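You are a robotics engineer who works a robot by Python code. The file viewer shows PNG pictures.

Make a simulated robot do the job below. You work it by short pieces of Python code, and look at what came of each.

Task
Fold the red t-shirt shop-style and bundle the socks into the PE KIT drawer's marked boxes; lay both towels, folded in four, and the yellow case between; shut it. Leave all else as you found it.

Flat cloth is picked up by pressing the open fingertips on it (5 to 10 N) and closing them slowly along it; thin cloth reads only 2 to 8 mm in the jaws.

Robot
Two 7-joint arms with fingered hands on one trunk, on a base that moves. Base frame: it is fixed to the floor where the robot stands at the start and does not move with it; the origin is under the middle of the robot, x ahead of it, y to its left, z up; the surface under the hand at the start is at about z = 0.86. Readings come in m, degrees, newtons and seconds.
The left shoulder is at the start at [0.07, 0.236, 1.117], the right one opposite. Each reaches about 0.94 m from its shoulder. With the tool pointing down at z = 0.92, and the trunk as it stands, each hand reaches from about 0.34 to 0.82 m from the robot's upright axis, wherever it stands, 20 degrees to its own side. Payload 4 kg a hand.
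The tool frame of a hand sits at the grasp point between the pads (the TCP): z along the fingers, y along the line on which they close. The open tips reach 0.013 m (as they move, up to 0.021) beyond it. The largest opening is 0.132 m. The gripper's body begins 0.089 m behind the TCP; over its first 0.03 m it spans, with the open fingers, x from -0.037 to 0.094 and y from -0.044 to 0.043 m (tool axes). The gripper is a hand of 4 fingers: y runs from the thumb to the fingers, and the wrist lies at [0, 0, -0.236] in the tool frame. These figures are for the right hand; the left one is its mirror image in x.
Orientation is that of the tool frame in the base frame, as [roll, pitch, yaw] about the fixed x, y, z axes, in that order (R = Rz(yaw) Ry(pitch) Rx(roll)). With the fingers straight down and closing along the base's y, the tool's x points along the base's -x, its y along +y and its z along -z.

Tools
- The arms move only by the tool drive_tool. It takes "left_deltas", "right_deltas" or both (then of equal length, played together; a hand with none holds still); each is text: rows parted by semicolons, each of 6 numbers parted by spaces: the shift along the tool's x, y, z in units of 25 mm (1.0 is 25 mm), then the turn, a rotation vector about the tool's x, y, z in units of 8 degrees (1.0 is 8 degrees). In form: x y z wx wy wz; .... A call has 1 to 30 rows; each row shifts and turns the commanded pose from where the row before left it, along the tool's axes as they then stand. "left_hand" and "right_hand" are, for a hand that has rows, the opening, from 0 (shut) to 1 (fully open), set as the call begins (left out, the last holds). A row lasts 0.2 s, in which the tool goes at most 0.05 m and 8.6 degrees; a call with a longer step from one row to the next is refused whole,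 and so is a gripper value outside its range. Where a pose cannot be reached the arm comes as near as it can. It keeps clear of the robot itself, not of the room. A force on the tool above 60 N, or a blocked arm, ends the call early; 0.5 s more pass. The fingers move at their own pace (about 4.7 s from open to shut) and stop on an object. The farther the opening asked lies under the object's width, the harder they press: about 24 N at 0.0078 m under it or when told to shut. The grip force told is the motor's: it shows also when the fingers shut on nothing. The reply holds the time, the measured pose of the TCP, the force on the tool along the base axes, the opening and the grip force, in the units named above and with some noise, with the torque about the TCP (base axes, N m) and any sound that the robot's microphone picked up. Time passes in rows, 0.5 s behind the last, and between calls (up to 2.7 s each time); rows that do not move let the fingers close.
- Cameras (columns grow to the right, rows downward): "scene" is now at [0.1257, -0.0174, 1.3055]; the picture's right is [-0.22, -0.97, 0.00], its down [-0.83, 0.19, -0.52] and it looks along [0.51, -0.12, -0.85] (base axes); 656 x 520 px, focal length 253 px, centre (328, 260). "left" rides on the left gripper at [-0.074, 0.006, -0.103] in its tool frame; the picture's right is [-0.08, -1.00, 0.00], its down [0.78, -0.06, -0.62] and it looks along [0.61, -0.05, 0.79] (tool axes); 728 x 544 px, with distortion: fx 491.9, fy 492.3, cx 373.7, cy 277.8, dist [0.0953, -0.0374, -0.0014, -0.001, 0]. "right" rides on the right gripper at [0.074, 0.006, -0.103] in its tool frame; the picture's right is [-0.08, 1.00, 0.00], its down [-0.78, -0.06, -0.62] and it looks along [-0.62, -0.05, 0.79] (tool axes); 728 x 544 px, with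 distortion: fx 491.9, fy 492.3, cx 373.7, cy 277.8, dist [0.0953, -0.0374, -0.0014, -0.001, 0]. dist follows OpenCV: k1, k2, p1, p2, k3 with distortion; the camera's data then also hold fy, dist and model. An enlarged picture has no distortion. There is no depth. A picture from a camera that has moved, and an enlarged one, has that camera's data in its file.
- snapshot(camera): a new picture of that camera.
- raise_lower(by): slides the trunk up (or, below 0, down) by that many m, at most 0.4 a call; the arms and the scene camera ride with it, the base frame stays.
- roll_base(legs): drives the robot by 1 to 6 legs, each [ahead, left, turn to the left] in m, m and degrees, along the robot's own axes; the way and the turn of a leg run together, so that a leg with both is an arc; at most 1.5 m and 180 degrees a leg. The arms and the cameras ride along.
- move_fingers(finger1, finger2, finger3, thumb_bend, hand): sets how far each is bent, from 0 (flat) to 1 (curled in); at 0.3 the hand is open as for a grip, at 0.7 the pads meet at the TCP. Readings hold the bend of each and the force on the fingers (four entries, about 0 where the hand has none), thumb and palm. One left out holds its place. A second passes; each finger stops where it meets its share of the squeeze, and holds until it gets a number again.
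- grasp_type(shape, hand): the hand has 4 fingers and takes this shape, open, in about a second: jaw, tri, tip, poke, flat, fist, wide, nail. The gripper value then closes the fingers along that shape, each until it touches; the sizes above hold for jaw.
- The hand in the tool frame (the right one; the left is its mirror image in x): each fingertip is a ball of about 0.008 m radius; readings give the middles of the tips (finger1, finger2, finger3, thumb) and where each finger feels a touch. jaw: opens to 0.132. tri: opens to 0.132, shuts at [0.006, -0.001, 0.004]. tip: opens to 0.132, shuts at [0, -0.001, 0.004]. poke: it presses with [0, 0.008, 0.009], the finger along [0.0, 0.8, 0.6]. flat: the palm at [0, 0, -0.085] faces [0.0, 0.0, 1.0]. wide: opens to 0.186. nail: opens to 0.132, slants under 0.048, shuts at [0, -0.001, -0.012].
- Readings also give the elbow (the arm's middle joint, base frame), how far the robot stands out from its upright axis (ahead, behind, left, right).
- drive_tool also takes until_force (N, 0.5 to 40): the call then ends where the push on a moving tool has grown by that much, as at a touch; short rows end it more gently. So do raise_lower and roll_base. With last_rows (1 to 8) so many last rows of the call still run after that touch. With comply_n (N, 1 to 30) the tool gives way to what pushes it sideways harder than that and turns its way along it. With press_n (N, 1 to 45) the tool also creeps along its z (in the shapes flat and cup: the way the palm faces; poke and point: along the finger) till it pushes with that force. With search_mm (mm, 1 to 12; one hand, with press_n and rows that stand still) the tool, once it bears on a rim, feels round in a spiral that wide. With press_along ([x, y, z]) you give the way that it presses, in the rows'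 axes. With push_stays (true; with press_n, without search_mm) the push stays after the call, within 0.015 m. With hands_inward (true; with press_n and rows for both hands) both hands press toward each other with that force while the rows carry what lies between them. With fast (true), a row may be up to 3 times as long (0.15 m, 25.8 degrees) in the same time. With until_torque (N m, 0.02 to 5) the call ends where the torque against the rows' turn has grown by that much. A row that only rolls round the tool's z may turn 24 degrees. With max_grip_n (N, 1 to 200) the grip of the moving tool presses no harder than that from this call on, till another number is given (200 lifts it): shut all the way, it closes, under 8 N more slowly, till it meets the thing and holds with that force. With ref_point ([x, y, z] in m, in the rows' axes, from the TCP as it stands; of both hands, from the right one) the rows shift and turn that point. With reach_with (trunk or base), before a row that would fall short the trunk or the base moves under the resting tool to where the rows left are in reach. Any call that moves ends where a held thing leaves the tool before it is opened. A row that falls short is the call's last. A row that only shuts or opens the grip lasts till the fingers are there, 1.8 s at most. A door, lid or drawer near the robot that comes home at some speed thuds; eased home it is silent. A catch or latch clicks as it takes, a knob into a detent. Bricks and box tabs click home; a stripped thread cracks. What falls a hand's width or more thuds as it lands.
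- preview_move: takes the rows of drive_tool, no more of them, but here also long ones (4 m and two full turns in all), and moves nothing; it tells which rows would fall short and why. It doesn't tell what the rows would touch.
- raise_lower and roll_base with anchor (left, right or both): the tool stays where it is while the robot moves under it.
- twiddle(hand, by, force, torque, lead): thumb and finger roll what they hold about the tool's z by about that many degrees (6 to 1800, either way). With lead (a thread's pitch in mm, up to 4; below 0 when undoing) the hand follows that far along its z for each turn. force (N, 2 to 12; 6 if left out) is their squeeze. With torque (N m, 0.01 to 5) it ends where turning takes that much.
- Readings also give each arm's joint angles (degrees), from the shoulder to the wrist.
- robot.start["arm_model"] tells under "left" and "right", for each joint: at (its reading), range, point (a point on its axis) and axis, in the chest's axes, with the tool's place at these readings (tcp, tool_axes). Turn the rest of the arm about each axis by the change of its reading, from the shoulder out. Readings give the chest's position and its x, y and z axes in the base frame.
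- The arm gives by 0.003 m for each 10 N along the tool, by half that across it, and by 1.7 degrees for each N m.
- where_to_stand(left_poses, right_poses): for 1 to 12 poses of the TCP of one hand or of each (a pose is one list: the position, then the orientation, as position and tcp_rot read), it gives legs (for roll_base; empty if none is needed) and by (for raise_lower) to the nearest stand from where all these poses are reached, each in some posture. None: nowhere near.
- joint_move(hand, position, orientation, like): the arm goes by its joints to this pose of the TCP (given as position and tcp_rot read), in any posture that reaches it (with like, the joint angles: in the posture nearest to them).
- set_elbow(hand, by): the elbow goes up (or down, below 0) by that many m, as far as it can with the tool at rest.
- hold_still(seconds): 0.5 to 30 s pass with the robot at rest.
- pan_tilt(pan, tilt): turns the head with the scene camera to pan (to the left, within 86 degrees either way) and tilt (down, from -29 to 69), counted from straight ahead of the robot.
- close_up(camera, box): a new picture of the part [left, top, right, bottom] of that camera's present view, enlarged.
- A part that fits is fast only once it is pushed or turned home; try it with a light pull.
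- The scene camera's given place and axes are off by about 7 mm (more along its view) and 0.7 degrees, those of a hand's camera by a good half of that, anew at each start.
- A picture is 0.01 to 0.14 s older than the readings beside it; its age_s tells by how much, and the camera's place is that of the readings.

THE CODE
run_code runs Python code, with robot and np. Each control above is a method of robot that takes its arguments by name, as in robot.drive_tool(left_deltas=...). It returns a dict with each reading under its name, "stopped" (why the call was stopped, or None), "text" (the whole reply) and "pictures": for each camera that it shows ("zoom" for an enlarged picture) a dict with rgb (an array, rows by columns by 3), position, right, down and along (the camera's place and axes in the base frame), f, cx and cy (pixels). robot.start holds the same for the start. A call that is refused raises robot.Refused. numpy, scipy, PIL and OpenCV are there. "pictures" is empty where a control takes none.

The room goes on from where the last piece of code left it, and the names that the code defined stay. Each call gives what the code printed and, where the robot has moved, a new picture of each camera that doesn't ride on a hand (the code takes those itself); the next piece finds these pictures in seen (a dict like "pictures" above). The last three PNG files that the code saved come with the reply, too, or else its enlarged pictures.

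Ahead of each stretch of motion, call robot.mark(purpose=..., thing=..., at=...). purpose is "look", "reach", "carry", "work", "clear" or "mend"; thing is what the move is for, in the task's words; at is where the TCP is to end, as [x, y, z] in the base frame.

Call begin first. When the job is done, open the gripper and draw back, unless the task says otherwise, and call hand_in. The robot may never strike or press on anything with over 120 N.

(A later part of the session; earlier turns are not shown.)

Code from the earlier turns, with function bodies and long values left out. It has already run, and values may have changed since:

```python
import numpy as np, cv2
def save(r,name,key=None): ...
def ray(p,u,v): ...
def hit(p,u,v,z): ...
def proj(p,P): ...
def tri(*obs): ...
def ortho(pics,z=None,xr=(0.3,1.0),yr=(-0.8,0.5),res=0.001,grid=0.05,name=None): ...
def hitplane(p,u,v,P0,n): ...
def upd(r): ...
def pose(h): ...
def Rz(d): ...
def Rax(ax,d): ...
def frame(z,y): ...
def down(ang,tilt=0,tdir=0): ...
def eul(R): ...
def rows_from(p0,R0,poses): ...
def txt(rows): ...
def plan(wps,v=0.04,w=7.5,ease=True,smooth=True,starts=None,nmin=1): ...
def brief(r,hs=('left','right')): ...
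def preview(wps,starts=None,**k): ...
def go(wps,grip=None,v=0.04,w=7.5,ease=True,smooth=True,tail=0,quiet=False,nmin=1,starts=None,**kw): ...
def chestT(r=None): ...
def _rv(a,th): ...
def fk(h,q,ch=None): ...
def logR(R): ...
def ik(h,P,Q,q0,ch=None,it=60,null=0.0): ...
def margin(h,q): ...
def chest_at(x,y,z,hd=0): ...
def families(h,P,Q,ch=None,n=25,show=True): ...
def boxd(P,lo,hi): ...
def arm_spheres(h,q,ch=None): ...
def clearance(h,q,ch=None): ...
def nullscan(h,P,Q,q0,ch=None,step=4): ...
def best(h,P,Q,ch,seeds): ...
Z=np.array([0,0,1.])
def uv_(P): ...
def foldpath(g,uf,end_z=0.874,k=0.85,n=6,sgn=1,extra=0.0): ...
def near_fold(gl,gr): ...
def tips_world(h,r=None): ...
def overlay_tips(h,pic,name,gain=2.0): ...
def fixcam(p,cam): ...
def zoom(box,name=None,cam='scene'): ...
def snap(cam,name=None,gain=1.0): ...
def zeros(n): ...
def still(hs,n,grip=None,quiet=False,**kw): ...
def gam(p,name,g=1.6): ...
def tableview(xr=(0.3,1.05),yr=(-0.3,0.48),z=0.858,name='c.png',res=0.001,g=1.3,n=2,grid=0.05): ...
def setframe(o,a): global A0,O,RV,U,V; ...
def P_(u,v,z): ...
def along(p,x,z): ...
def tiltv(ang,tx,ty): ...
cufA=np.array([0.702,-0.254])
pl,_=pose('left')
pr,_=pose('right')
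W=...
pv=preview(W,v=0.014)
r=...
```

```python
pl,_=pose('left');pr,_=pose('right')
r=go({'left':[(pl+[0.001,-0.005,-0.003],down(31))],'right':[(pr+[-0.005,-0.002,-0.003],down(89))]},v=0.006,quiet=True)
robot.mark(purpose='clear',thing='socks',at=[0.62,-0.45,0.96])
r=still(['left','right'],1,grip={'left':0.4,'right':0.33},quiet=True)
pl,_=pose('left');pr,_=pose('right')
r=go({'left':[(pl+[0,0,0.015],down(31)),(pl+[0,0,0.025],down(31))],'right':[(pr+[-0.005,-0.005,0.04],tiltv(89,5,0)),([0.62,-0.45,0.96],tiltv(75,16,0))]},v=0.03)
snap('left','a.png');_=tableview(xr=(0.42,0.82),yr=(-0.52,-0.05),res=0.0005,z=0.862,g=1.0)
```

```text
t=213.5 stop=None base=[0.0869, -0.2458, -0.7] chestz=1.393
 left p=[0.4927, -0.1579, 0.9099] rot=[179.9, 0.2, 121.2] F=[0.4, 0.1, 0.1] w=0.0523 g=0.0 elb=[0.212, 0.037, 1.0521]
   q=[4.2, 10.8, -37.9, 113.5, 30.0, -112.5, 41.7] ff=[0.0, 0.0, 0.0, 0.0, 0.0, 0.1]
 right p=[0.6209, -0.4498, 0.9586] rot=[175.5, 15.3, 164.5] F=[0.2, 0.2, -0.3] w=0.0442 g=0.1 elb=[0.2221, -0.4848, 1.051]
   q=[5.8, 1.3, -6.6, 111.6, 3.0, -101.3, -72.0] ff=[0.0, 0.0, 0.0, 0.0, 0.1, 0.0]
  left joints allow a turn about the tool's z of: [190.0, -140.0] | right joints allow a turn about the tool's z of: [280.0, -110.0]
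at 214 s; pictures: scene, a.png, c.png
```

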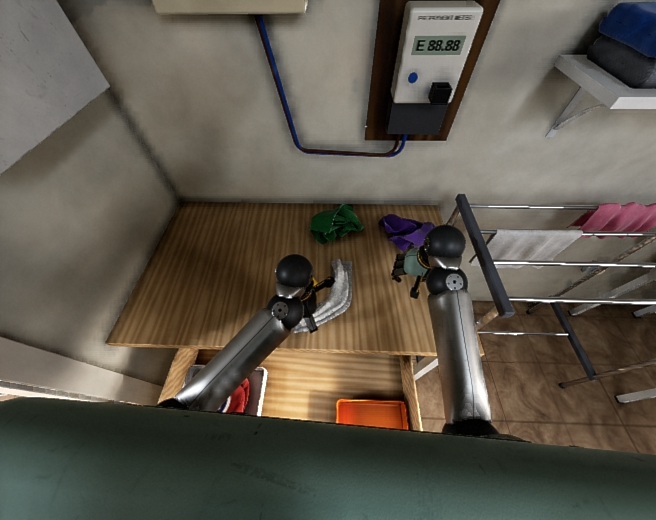

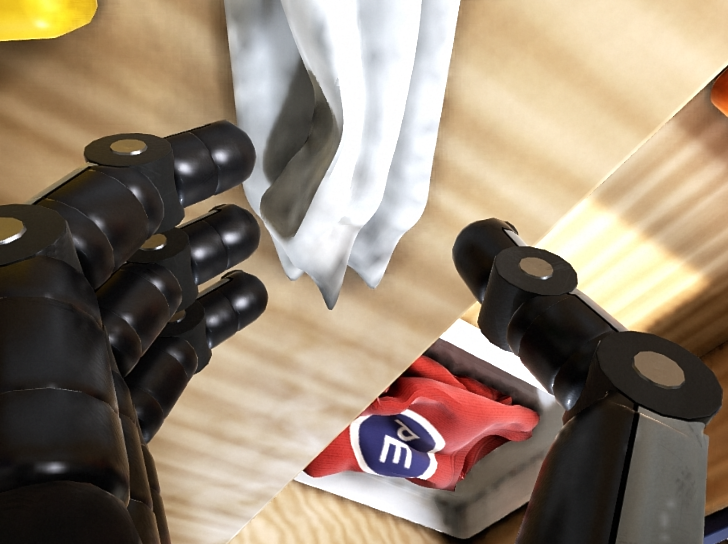

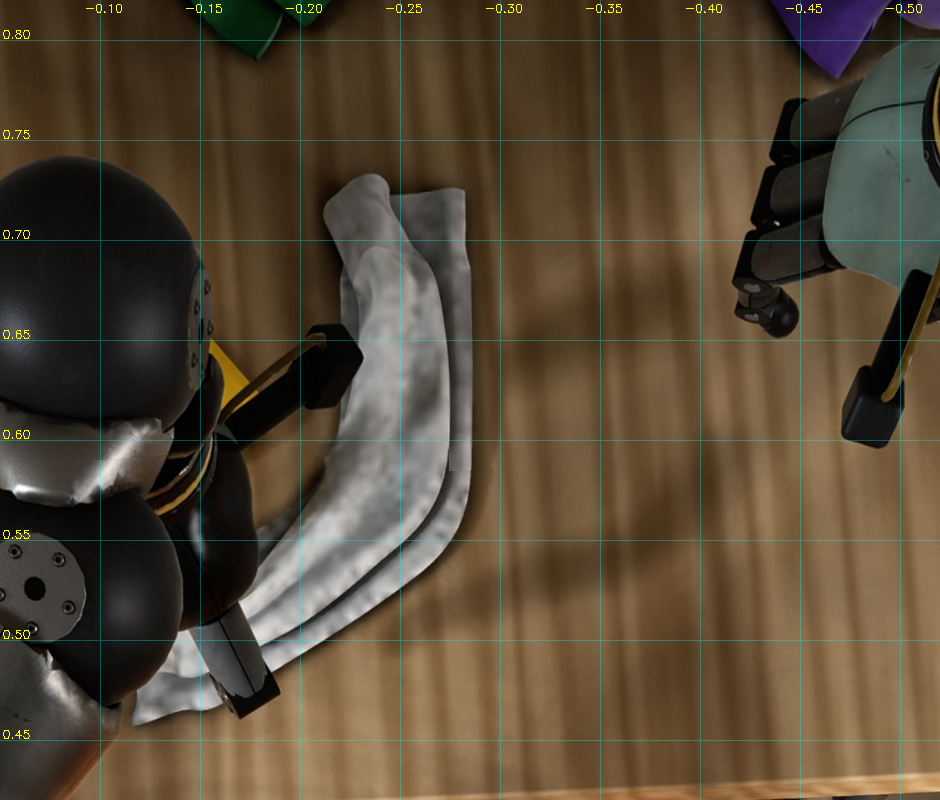

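```python
L9=snap('left')
t1,t2,t3=hit(L9,293,280,0.867),hit(L9,377,288,0.867),hit(L9,331,309,0.878);notch=hit(L9,345,263,0.867)
m0=(hit(L9,232,60,0.868)+hit(L9,450,60,0.868))/2
tip=(t1+t2)/2;ax=(m0-tip);ax[2]=0;ax/=np.linalg.norm(ax);az=np.degrees(np.arctan2(ax[1],ax[0]));print(t1,t2,t3,notch,m0,az)
gl=tip+0.028*ax;gl[2]=0.915
robot.mark(purpose='reach',thing='socks',at=[gl[0],gl[1],0.876])
r=upd(robot.roll_base(legs=[[0.0,-0.085,0]],anchor='left'));brief(r)
Rg=down(az,5,az)
W={'left':[(gl,Rg)]}
pv=preview({'left':W['left']+[(gl-0.038*Z,Rg),([0.57,-0.22,0.98],tiltv(-30,15,0)),([0.69,-0.255,0.895],tiltv(0,0,0))]})
if 'every row' in pv['text']:
    r=go(W,grip={'left':0.32});snap('left','a.png')
```

```text
[ 0.4893 -0.1087  0.867 ] [ 0.4613 -0.124   0.867 ] [ 0.4744 -0.1133  0.878 ] [ 0.4778 -0.1267  0.867 ] [ 0.5168 -0.1841  0.868 ] -58.50400093343474
t=215.9 stop=None base=[0.0899, -0.3305, -0.7] chestz=1.393
 left p=[0.4927, -0.1581, 0.9098] rot=[-179.9, 0.3, 121.2] F=[0.4, 0.1, -0.1] w=0.0523 g=0.2 elb=[0.1781, -0.026, 1.0521]
   q=[-2.0, 13.5, -24.9, 117.6, 31.3, -112.6, 28.6] ff=[0.0, 0.0, 0.1, 0.0, 0.0, 0.0]
 right p=[0.6198, -0.5349, 0.9588] rot=[175.5, 15.3, 164.5] F=[0.3, 0.0, 0.2] w=0.0442 g=0.0 elb=[0.221, -0.5699, 1.051]
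   q=[5.8, 1.2, -6.6, 111.6, 3.0, -101.3, -72.0] ff=[0.0, 0.0, 0.0, 0.1, 0.1, 0.1]
24 rows: every row is in reach
left fingertips at the last pose, as now bent (base frame): [[0.724, -0.278, 0.89], [0.725, -0.255, 0.889], [0.724, -0.232, 0.889], [0.654, -0.255, 0.891]]
t=218.8 stop=None base=[0.0899, -0.3305, -0.7] chestz=1.393
 left p=[0.4896, -0.1404, 0.9152] rot=[174.9, 0.0, 31.5] F=[0.4, 0.4, -0.2] w=0.0419 g=0.1 elb=[0.1339, -0.0991, 1.0462]
   q=[-9.6, -0.2, -5.8, 121.7, 8.8, -109.1, -60.4] ff=[0.0, 0.0, 0.0, 0.0, 0.0, 0.0]
  left joints allow a turn about the tool's z of: [90.0, -250.0]
at 219 s; pictures: scene, a.png
```

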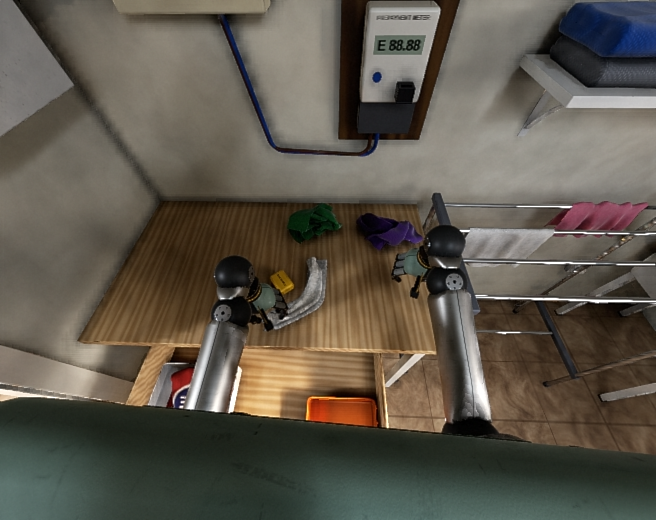

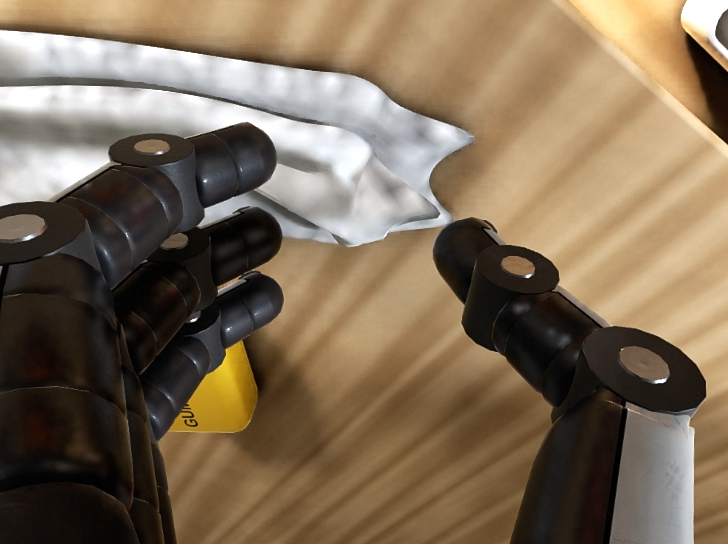

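```python
g=gl+0.004*np.array([np.cos(np.radians(31)),np.sin(np.radians(31)),0]);g[2]=0.884
r=go({'left':[(g,Rg)]},v=0.012,quiet=True)
r=still(['left'],7,press_n=7,quiet=True);print(r['left_position'],r['left_finger forces'])
snap('left','a.png')
r=still(['left'],8,grip=0,press_n=7);print(r['left_fingertips'])
snap('left','b.png');_=tableview(xr=(0.42,0.82),yr=(-0.52,-0.05),res=0.0005,z=0.862,g=1.0)
```

```text
[0.4943, -0.1387, 0.875] [0.0, 0.1, 0.1, 0.0, 6.4, 0.1]
t=225.6 stop=None base=[0.0899, -0.3305, -0.7] chestz=1.393
 left p=[0.4946, -0.1387, 0.875] rot=[174.7, -0.1, 31.7] F=[-0.8, 2.0, 6.6] w=0.0000 g=23.9 elb=[0.1281, -0.106, 1.0471]
   q=[-10.5, -1.6, -4.4, 115.9, 8.7, -102.3, -62.1] ff=[0.0, 0.0, 0.0, 0.0, 0.0, 0.1]
  left_mean force: [-0.6, 1.65, 6.6] | right_mean force: [0.36, 0.01, 0.06] | left joints allow a turn about the tool's z of: [80.0, -270.0]
[[-0.0228, -0.0124, -0.0015], [-0.0003, 0.0158, 0.0059], [0.0226, -0.0119, -0.0016], [-0.0001, -0.0029, 0.0008]]
at 226 s; pictures: scene, a.png, b.png, c.png
```

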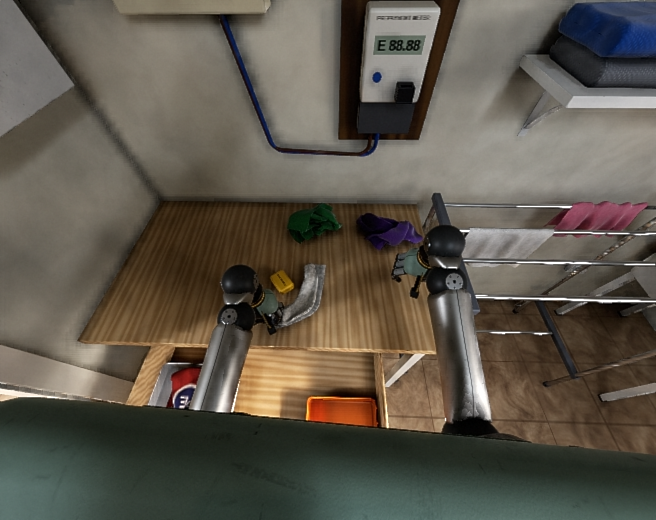

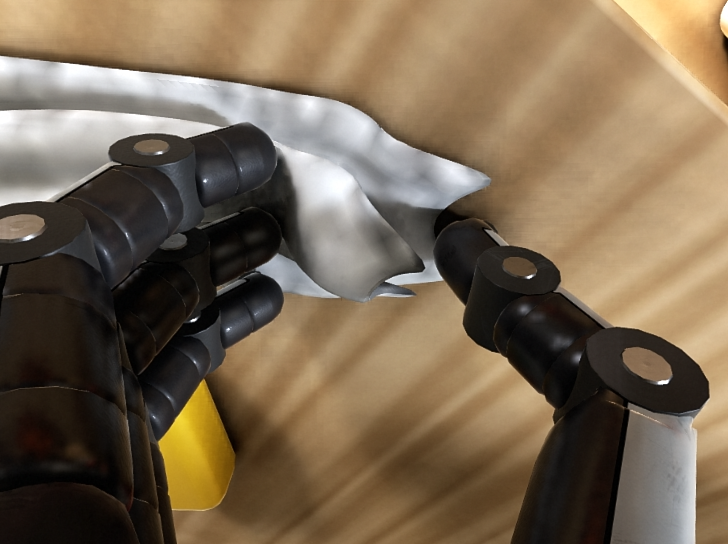

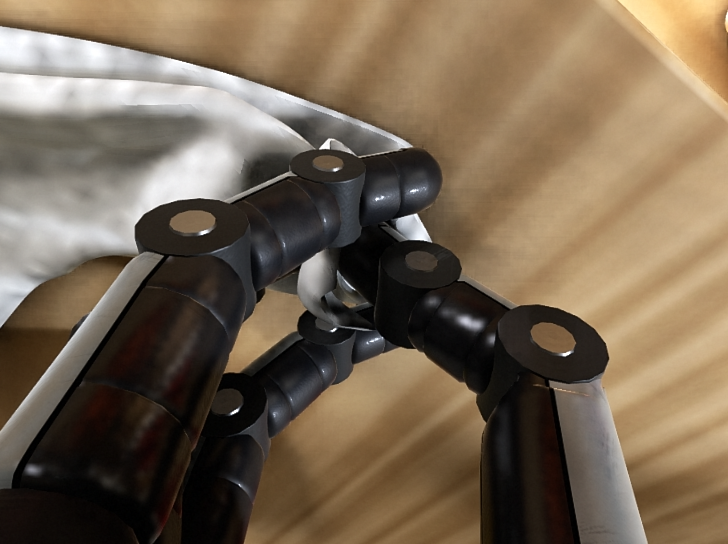

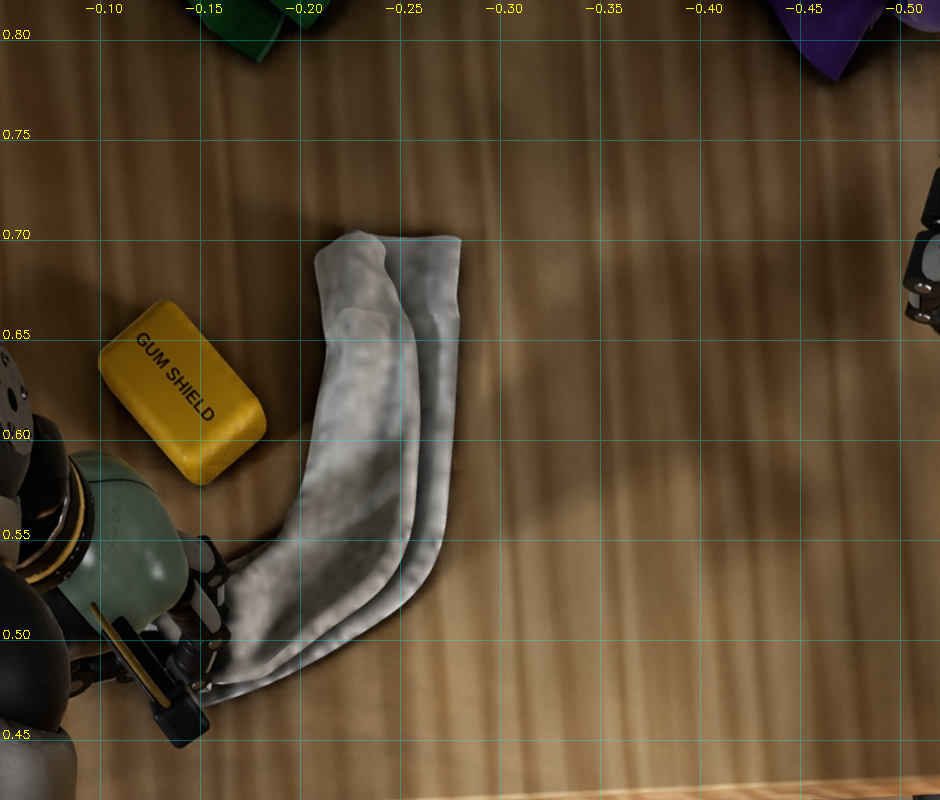

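```python
robot.mark(purpose='work',thing='socks',at=[0.655,-0.245,0.895])
r=go({'left':[([0.50,-0.150,0.925],tiltv(-55,9,-5))]},v=0.014)
snap('left','a.png');_=tableview(xr=(0.42,0.82),yr=(-0.52,-0.05),res=0.0005,z=0.862,g=1.0)
```

```text
t=227.1 stop=None base=[0.0899, -0.3305, -0.7] chestz=1.393
 left p=[0.5001, -0.1505, 0.9225] rot=[171.1, -4.6, 35.0] F=[0.2, 0.8, -0.2] w=0.0000 g=24.0 elb=[0.121, -0.0951, 1.0471]
   q=[-11.7, 0.4, -7.9, 124.4, 9.2, -103.3, -55.8] ff=[0.1, 0.0, 0.0, 0.1, 0.1, 0.0]
  left joints allow a turn about the tool's z of: [80.0, -250.0]
at 228 s; pictures: scene, a.png, c.png
```

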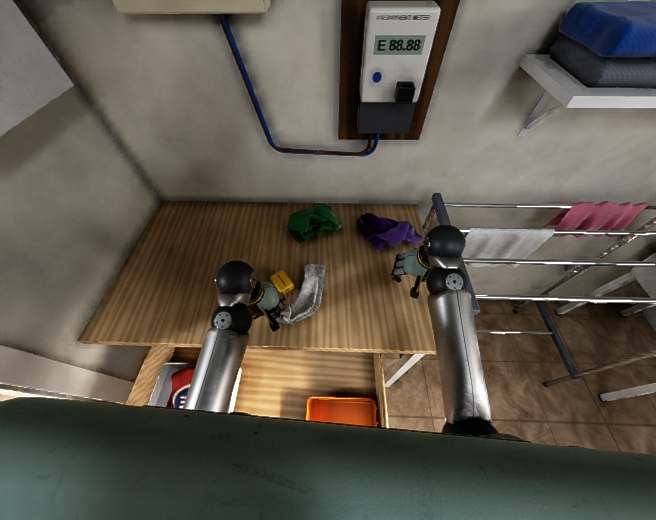

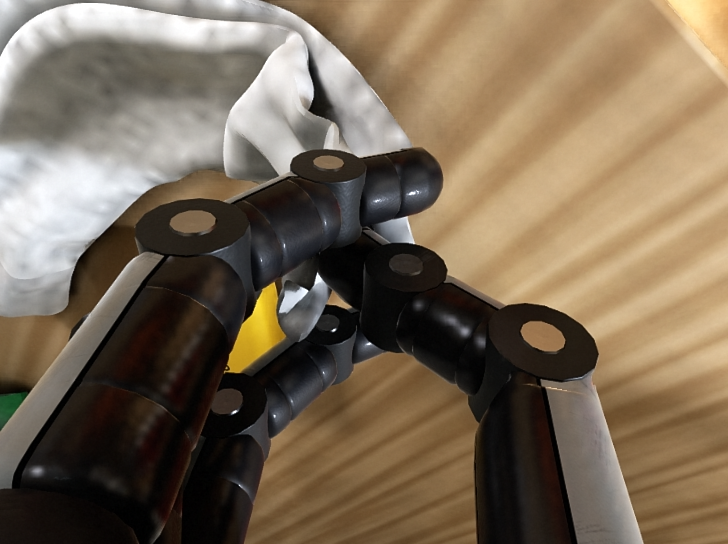

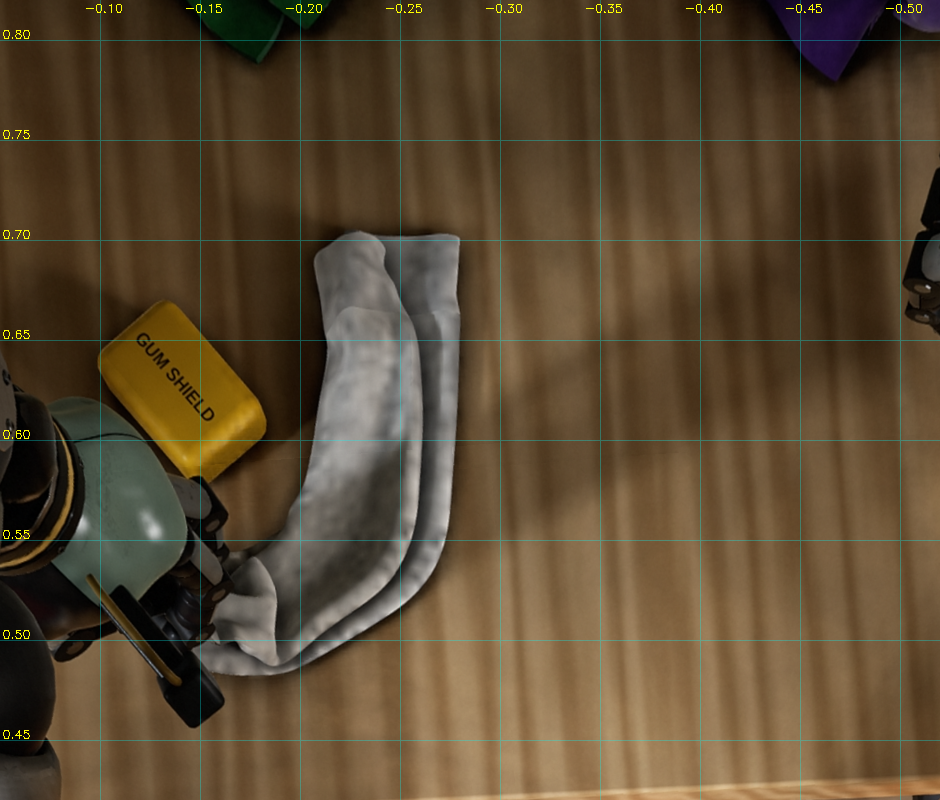

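```python
WP=[([0.52,-0.185,0.962],tiltv(-45,14,-5)),([0.56,-0.225,0.975],tiltv(-28,14,-3)),([0.615,-0.243,0.95],tiltv(-12,8,0)),([0.655,-0.247,0.902],tiltv(-3,-2,0))]
pv=preview({'left':WP},v=0.018)
if 'every row' in pv['text']:
    r=go({'left':WP},v=0.018)
    snap('left','a.png');_=tableview(xr=(0.42,0.82),yr=(-0.52,-0.05),res=0.0005,z=0.862,g=1.0)
```

```text
15 rows: every row is in reach
left fingertips at the last pose, as now bent (base frame): [[0.642, -0.269, 0.903], [0.672, -0.248, 0.894], [0.644, -0.223, 0.903], [0.657, -0.247, 0.904]]
t=231.1 stop=None base=[0.0899, -0.3305, -0.7] chestz=1.393
 left p=[0.6552, -0.2474, 0.9018] rot=[-178.0, 0.3, 87.0] F=[0.1, 0.1, 0.3] w=0.0000 g=24.0 elb=[0.324, -0.1359, 1.088]
   q=[23.4, -4.8, -20.7, 79.6, 18.3, -105.5, 0.8] ff=[0.0, 0.0, 0.0, 0.0, 0.0, 0.0]
  left joints allow a turn about the tool's z of: [110.0, -220.0]
at 231 s; pictures: scene, a.png, c.png
```

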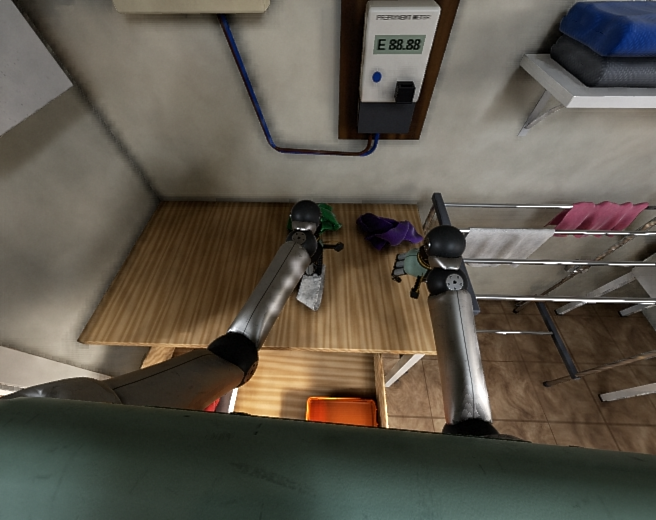

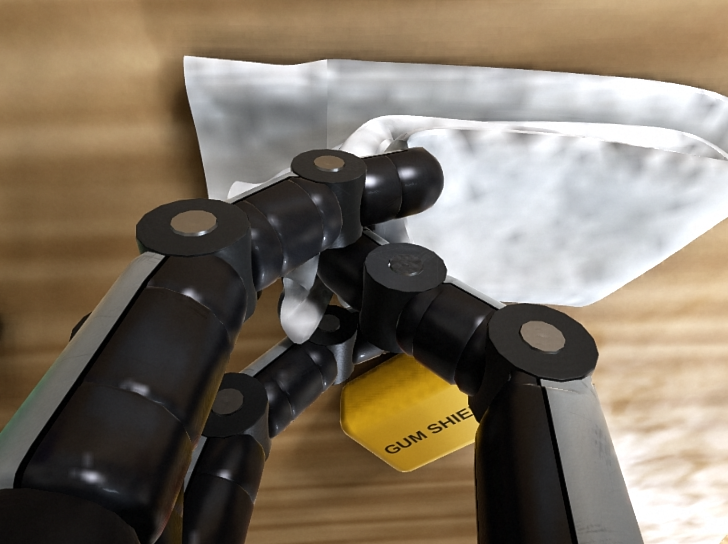

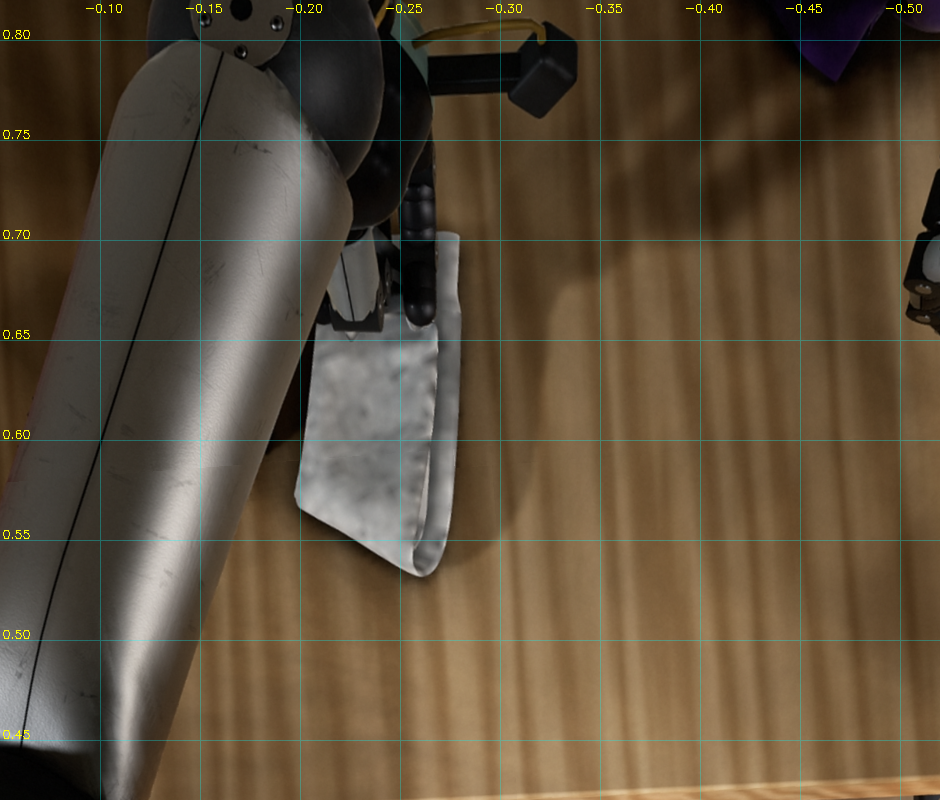

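```python
r=go({'left':[([0.657,-0.248,0.894],tiltv(-3,-1,0))]},v=0.008,quiet=True)
robot.mark(purpose='clear',thing='socks',at=[0.69,-0.25,0.93])
r=still(['left'],1,grip=0.3,quiet=True)
r=go({'left':[([0.69,-0.25,0.897],tiltv(-3,0,0)),([0.685,-0.249,0.935],tiltv(-3,5,0))]},v=0.015,quiet=True)
robot.mark(purpose='reach',thing='socks',at=[0.567,-0.237,0.877])
r=go({'left':[([0.62,-0.243,0.94],tiltv(-6,7,0)),([0.567,-0.237,0.925],tiltv(-8,7,0))]},grip={'left':0.33},v=0.03)
L10=snap('left','a.png');_=tableview(xr=(0.42,0.82),yr=(-0.52,-0.05),res=0.0005,z=0.862,g=1.0)
```

```text
t=236.3 stop=None base=[0.0899, -0.3305, -0.7] chestz=1.393
 left p=[0.567, -0.2368, 0.9259] rot=[173.0, -1.1, 82.1] F=[0.0, 0.8, -0.1] w=0.0424 g=0.1 elb=[0.2359, -0.0752, 1.054]
   q=[8.0, 5.9, -29.8, 108.2, 18.4, -106.9, 5.0] ff=[0.0, 0.0, 0.0, 0.0, 0.1, 0.0]
  left joints allow a turn about the tool's z of: [150.0, -190.0]
at 236 s; pictures: scene, a.png, c.png
```

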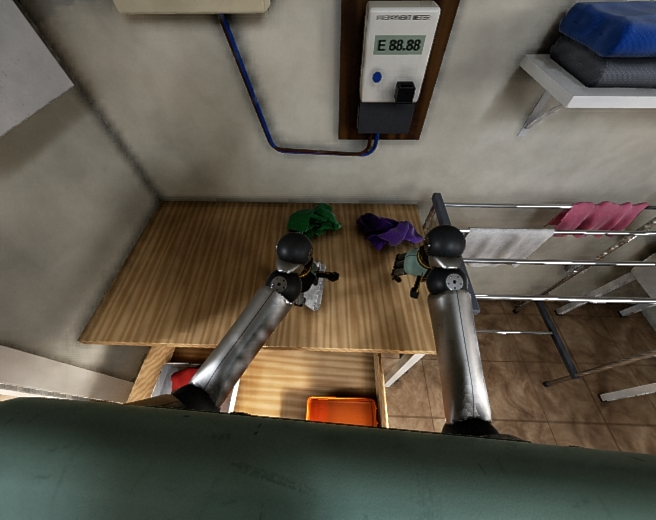

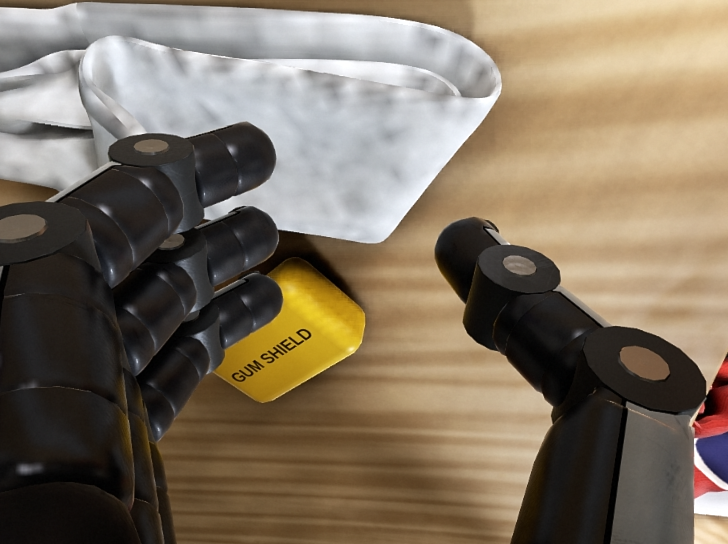

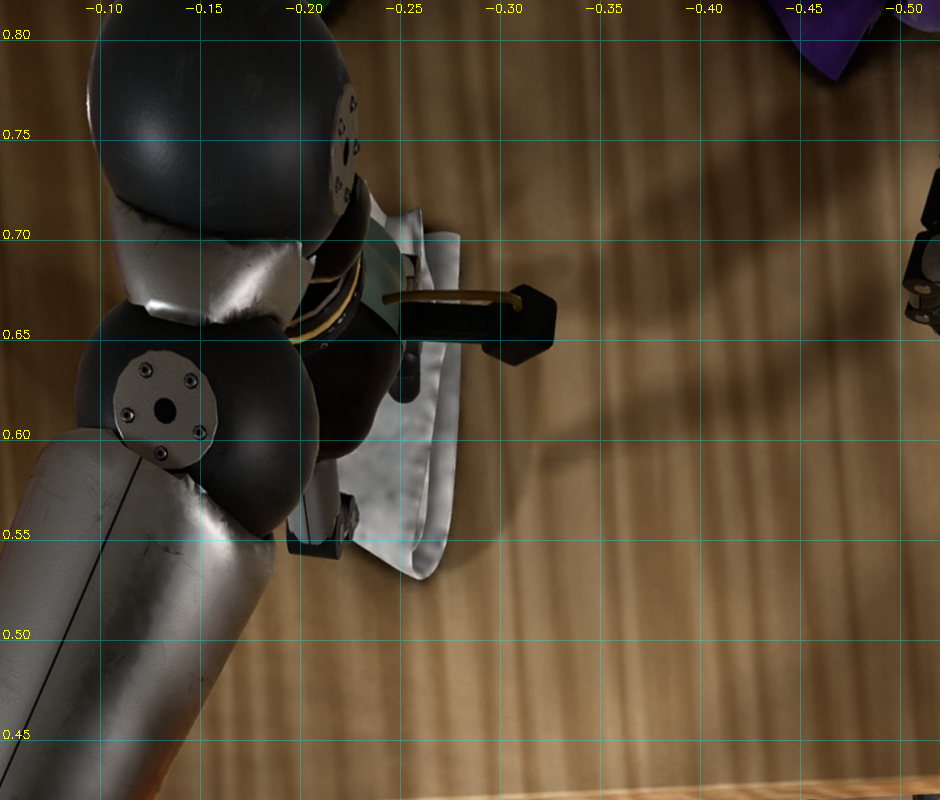

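```python
e1,e2=hit(L10,500,88,0.872),hit(L10,380,241,0.870);print(e1,e2,hit(L10,85,70,0.88))
mid=(e1+e2)/2;az=-14;ax=np.array([np.cos(np.radians(az)),np.sin(np.radians(az)),0])
g=mid+0.019*ax;g[2]=0.886;print(g)
Rg=down(az,7,az)
r=go({'left':[(g,Rg)]},v=0.012,quiet=True)
r=still(['left'],7,press_n=7,quiet=True);print(r['left_position'],r['left_finger forces'])
snap('left','a.png')
r=still(['left'],8,grip=0,press_n=7);print(r['left_fingertips'])
snap('left','b.png');_=tableview(xr=(0.42,0.82),yr=(-0.52,-0.05),res=0.0005,z=0.862,g=1.0)
```

```text
[ 0.5296 -0.2594  0.872 ] [ 0.5687 -0.2029  0.87  ] [ 0.653  -0.2689  0.88  ]
[ 0.5676 -0.2358  0.886 ]
[0.5691, -0.2364, 0.8765] [0.0, 0.0, 0.1, 0.0, 5.3, 0.1]
t=243.8 stop=None base=[0.0899, -0.3305, -0.7] chestz=1.393
 left p=[0.5703, -0.2373, 0.8765] rot=[172.7, 0.4, 76.2] F=[1.1, 0.4, 7.0] w=0.0000 g=23.8 elb=[0.2131, -0.0971, 1.0489]
   q=[3.8, 1.9, -24.3, 102.3, 16.1, -98.0, -4.5] ff=[0.0, 0.1, 0.1, 0.1, 0.1, 0.0]
  left_mean force: [1.19, 0.57, 6.38] | right_mean force: [0.26, 0.06, 0.16] | left joints allow a turn about the tool's z of: [160.0, -220.0]
[[-0.0233, 0.0014, 0.004], [-0.0012, 0.0142, 0.0051], [0.0228, -0.001, 0.0023], [0.0, -0.0074, 0.0028]]
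at 244 s; pictures: scene, a.png, b.png, c.png
```

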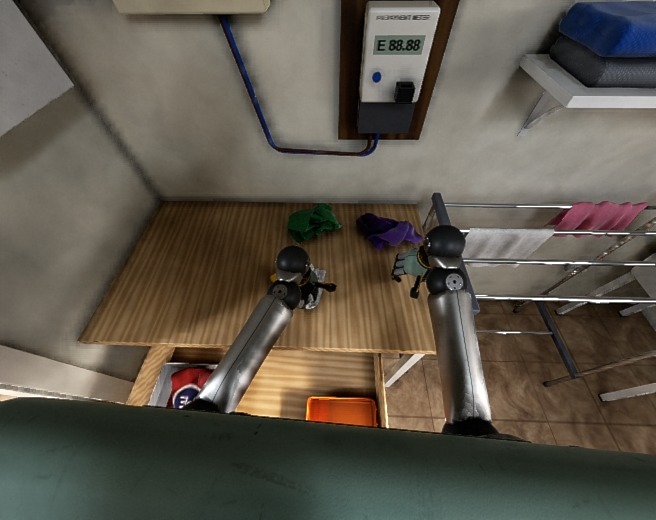

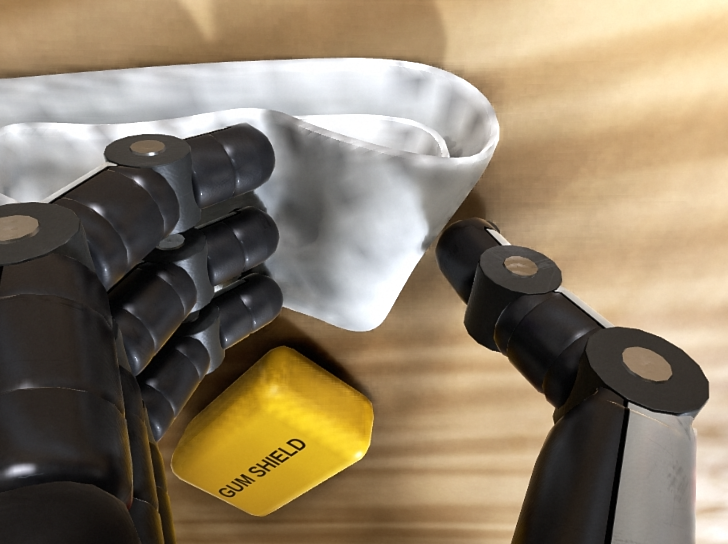

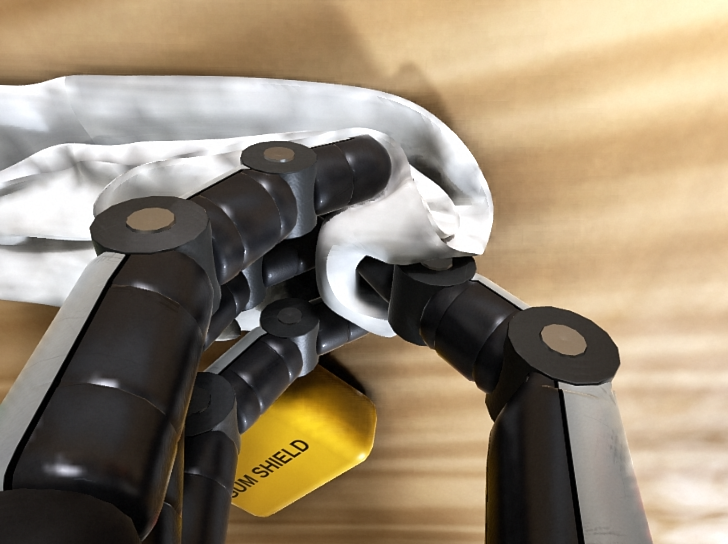

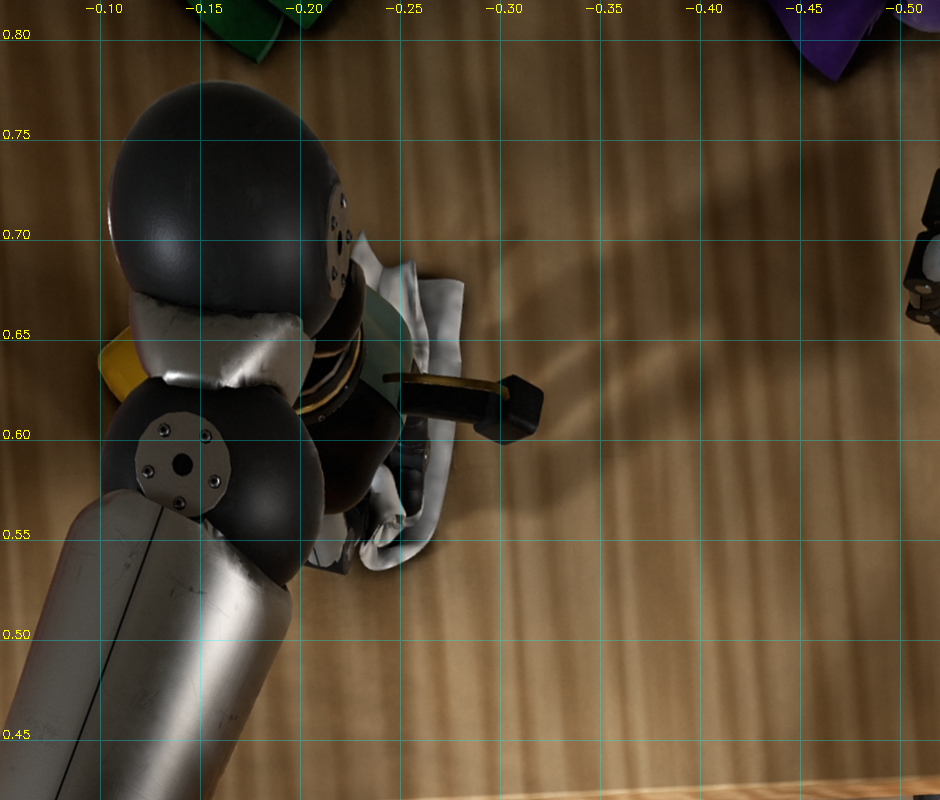

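```python
robot.mark(purpose='work',thing='socks',at=[0.655,-0.245,0.9])
WP=[([0.572,-0.238,0.905],tiltv(-12,6,0)),([0.59,-0.24,0.928],tiltv(-8,5,0)),([0.62,-0.243,0.932],tiltv(-4,3,0)),([0.648,-0.246,0.917],tiltv(0,-1,0)),([0.657,-0.247,0.900],tiltv(2,-5,0))]
pv=preview({'left':WP},v=0.012)
if 'every row' in pv['text']:
    r=go({'left':WP},v=0.012)
    snap('left','a.png');_=tableview(xr=(0.42,0.82),yr=(-0.52,-0.05),res=0.0005,z=0.862,g=1.0)
```

```text
13 rows: every row is in reach
left fingertips at the last pose, as now bent (base frame): [[0.658, -0.269, 0.891], [0.67, -0.246, 0.889], [0.654, -0.224, 0.893], [0.648, -0.247, 0.893]]
t=248.3 stop=None base=[0.0899, -0.3305, -0.7] chestz=1.393
 left p=[0.6566, -0.2463, 0.8952] rot=[-174.6, -0.5, 91.8] F=[0.4, 0.1, 0.9] w=0.0000 g=24.2 elb=[0.3369, -0.1409, 1.0959]
   q=[25.8, -5.7, -19.9, 74.6, 18.8, -106.5, 4.4] ff=[0.0, 0.1, 0.0, 0.0, 0.0, 0.0]
  left joints allow a turn about the tool's z of: [130.0, -210.0]
at 248 s; pictures: scene, a.png, c.png
```

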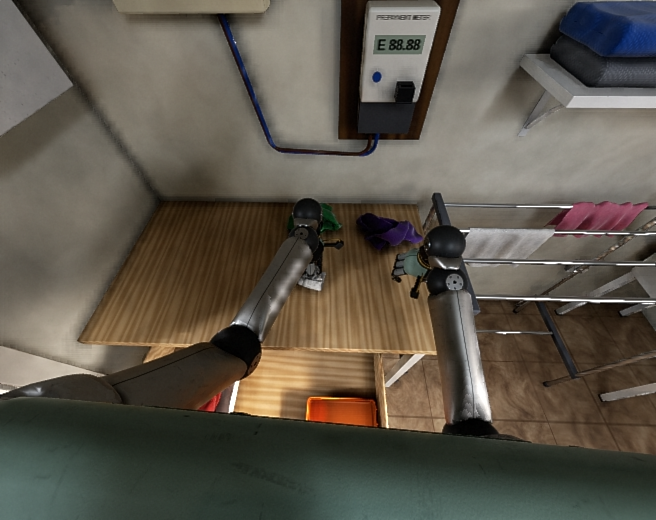

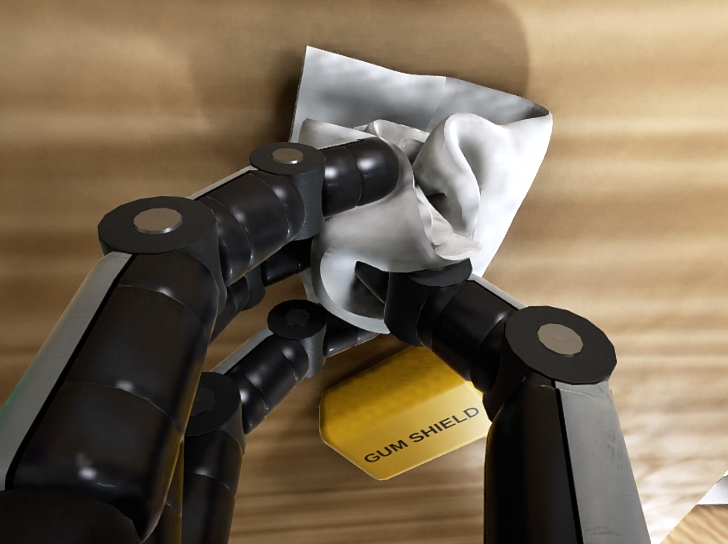

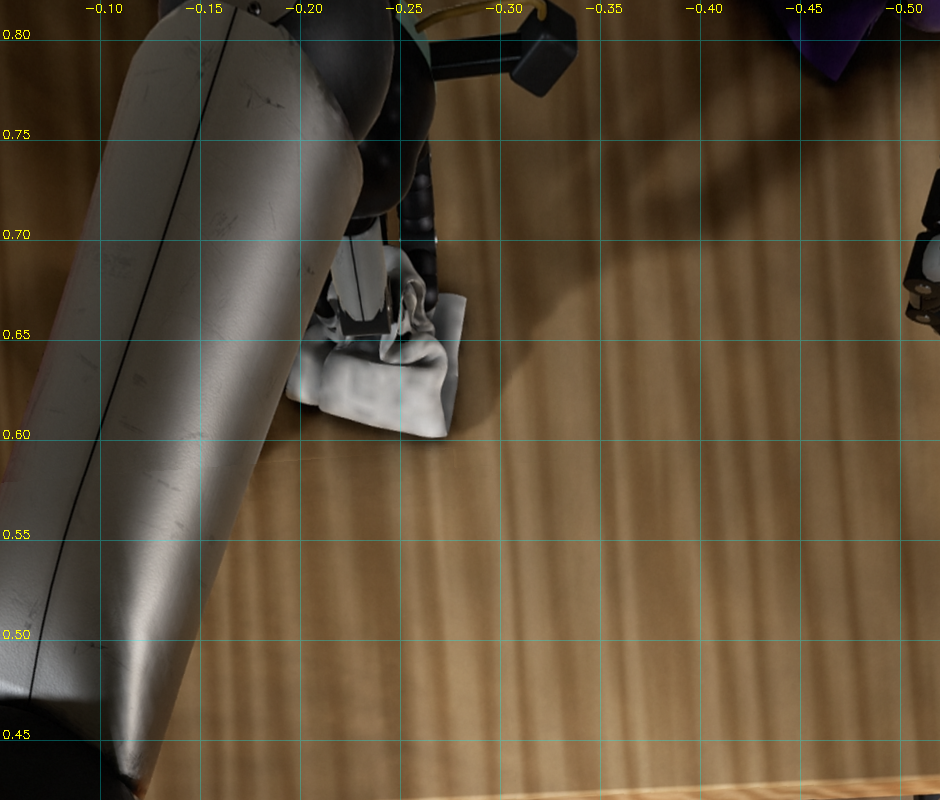

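```python
pl,Rl=pose('left')
robot.mark(purpose='clear',thing='socks',at=[0.65,-0.245,0.945])
r=still(['left'],1,grip=0.24,quiet=True)
r=go({'left':[([0.675,-0.247,0.902],tiltv(0,-2,0)),([0.672,-0.246,0.945],tiltv(-5,6,0))]},v=0.012)
snap('left','a.png');_=tableview(xr=(0.5,0.8),yr=(-0.42,-0.08),res=0.0004,z=0.862,g=1.0)
```

```text
t=252.3 stop=None base=[0.0899, -0.3305, -0.7] chestz=1.393
 left p=[0.6719, -0.2459, 0.9444] rot=[174.2, -0.5, 85.0] F=[0.1, 0.7, -0.3] w=0.0338 g=0.0 elb=[0.322, -0.123, 1.0861]
   q=[23.0, -2.4, -22.8, 88.0, 16.7, -105.3, 2.1] ff=[0.1, 0.0, 0.1, 0.0, 0.1, 0.1]
  left joints allow a turn about the tool's z of: [120.0, -210.0]
at 253 s; pictures: scene, a.png, c.png
```

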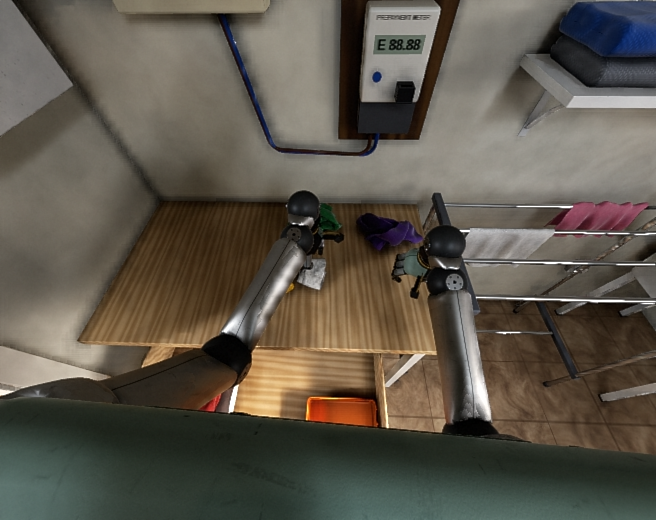

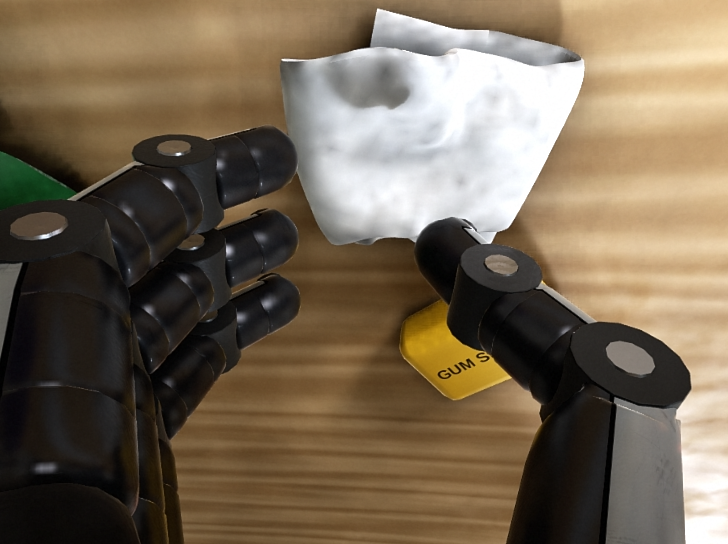

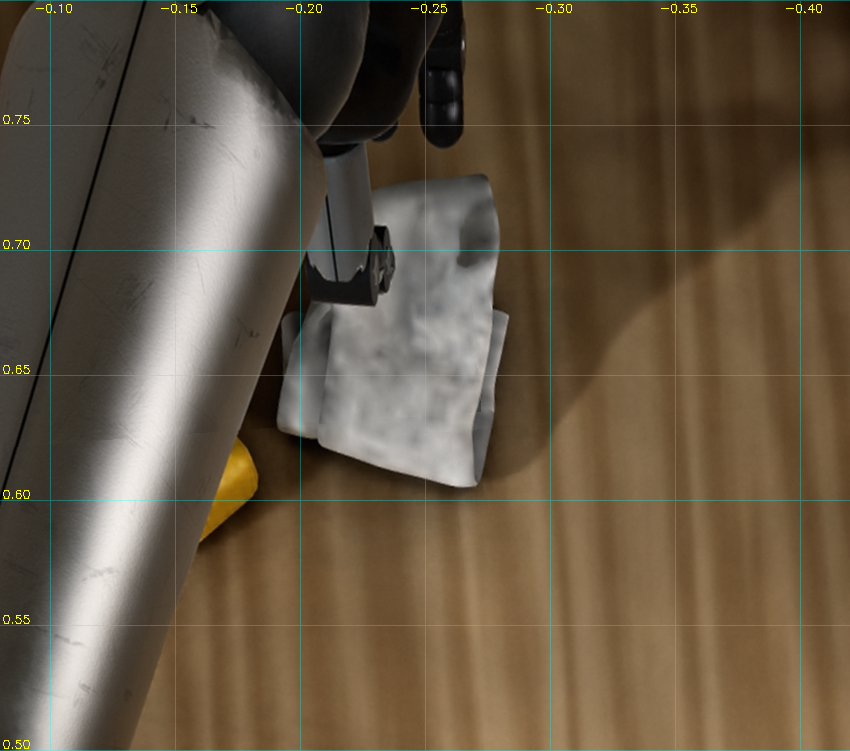

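```python
L11=snap('left')
e1,e2=hit(L11,583,62,0.878),hit(L11,505,232,0.878);print(e1,e2)
mid=(e1+e2)/2;az=-12;ax=np.array([np.cos(np.radians(az)),np.sin(np.radians(az)),0])
g=mid+0.025*ax;print(g)
Rg=down(az,12,az)
robot.mark(purpose='reach',thing='socks',at=[g[0],g[1],0.88])
r=go({'left':[([g[0]-0.002,g[1],0.93],Rg),([g[0],g[1],0.89],Rg)]},grip={'left':0.42},v=0.012,quiet=True)
r=still(['left'],8,press_n=8,quiet=True);print(r['left_position'],r['left_finger forces'],r['left_wrist_force'])
snap('left','a.png')
r=still(['left'],9,grip=0,press_n=8);print(r['left_fingertips'])
snap('left','b.png')
```

```text
[ 0.6089 -0.2745  0.878 ] [ 0.6222 -0.2127  0.878 ]
[ 0.64   -0.2488  0.878 ]
[0.6428, -0.2492, 0.88] [0.1, 0.0, 0.1, 0.0, 5.7, 0.0] [-0.1, 3.1, 7.0]
t=260.9 stop=None base=[0.0899, -0.3305, -0.7] chestz=1.393
 left p=[0.6447, -0.2508, 0.879] rot=[167.0, 0.0, 78.1] F=[2.0, 0.5, 8.7] w=0.0109 g=24.2 elb=[0.257, -0.1192, 1.059]
   q=[11.3, -1.9, -22.0, 91.9, 14.3, -90.3, -3.3] ff=[0.0, 0.0, 0.1, 0.0, 0.0, 0.0]
  left_mean force: [1.91, 0.68, 8.64] | right_mean force: [0.08, 0.05, 0.03] | left joints allow a turn about the tool's z of: [260.0, -120.0]
[[-0.0232, 0.0042, 0.0037], [0.0001, 0.0224, 0.0046], [0.0231, 0.0154, 0.0053], [-0.0006, -0.0086, 0.0025]]
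at 261 s; pictures: scene, a.png, b.png
```

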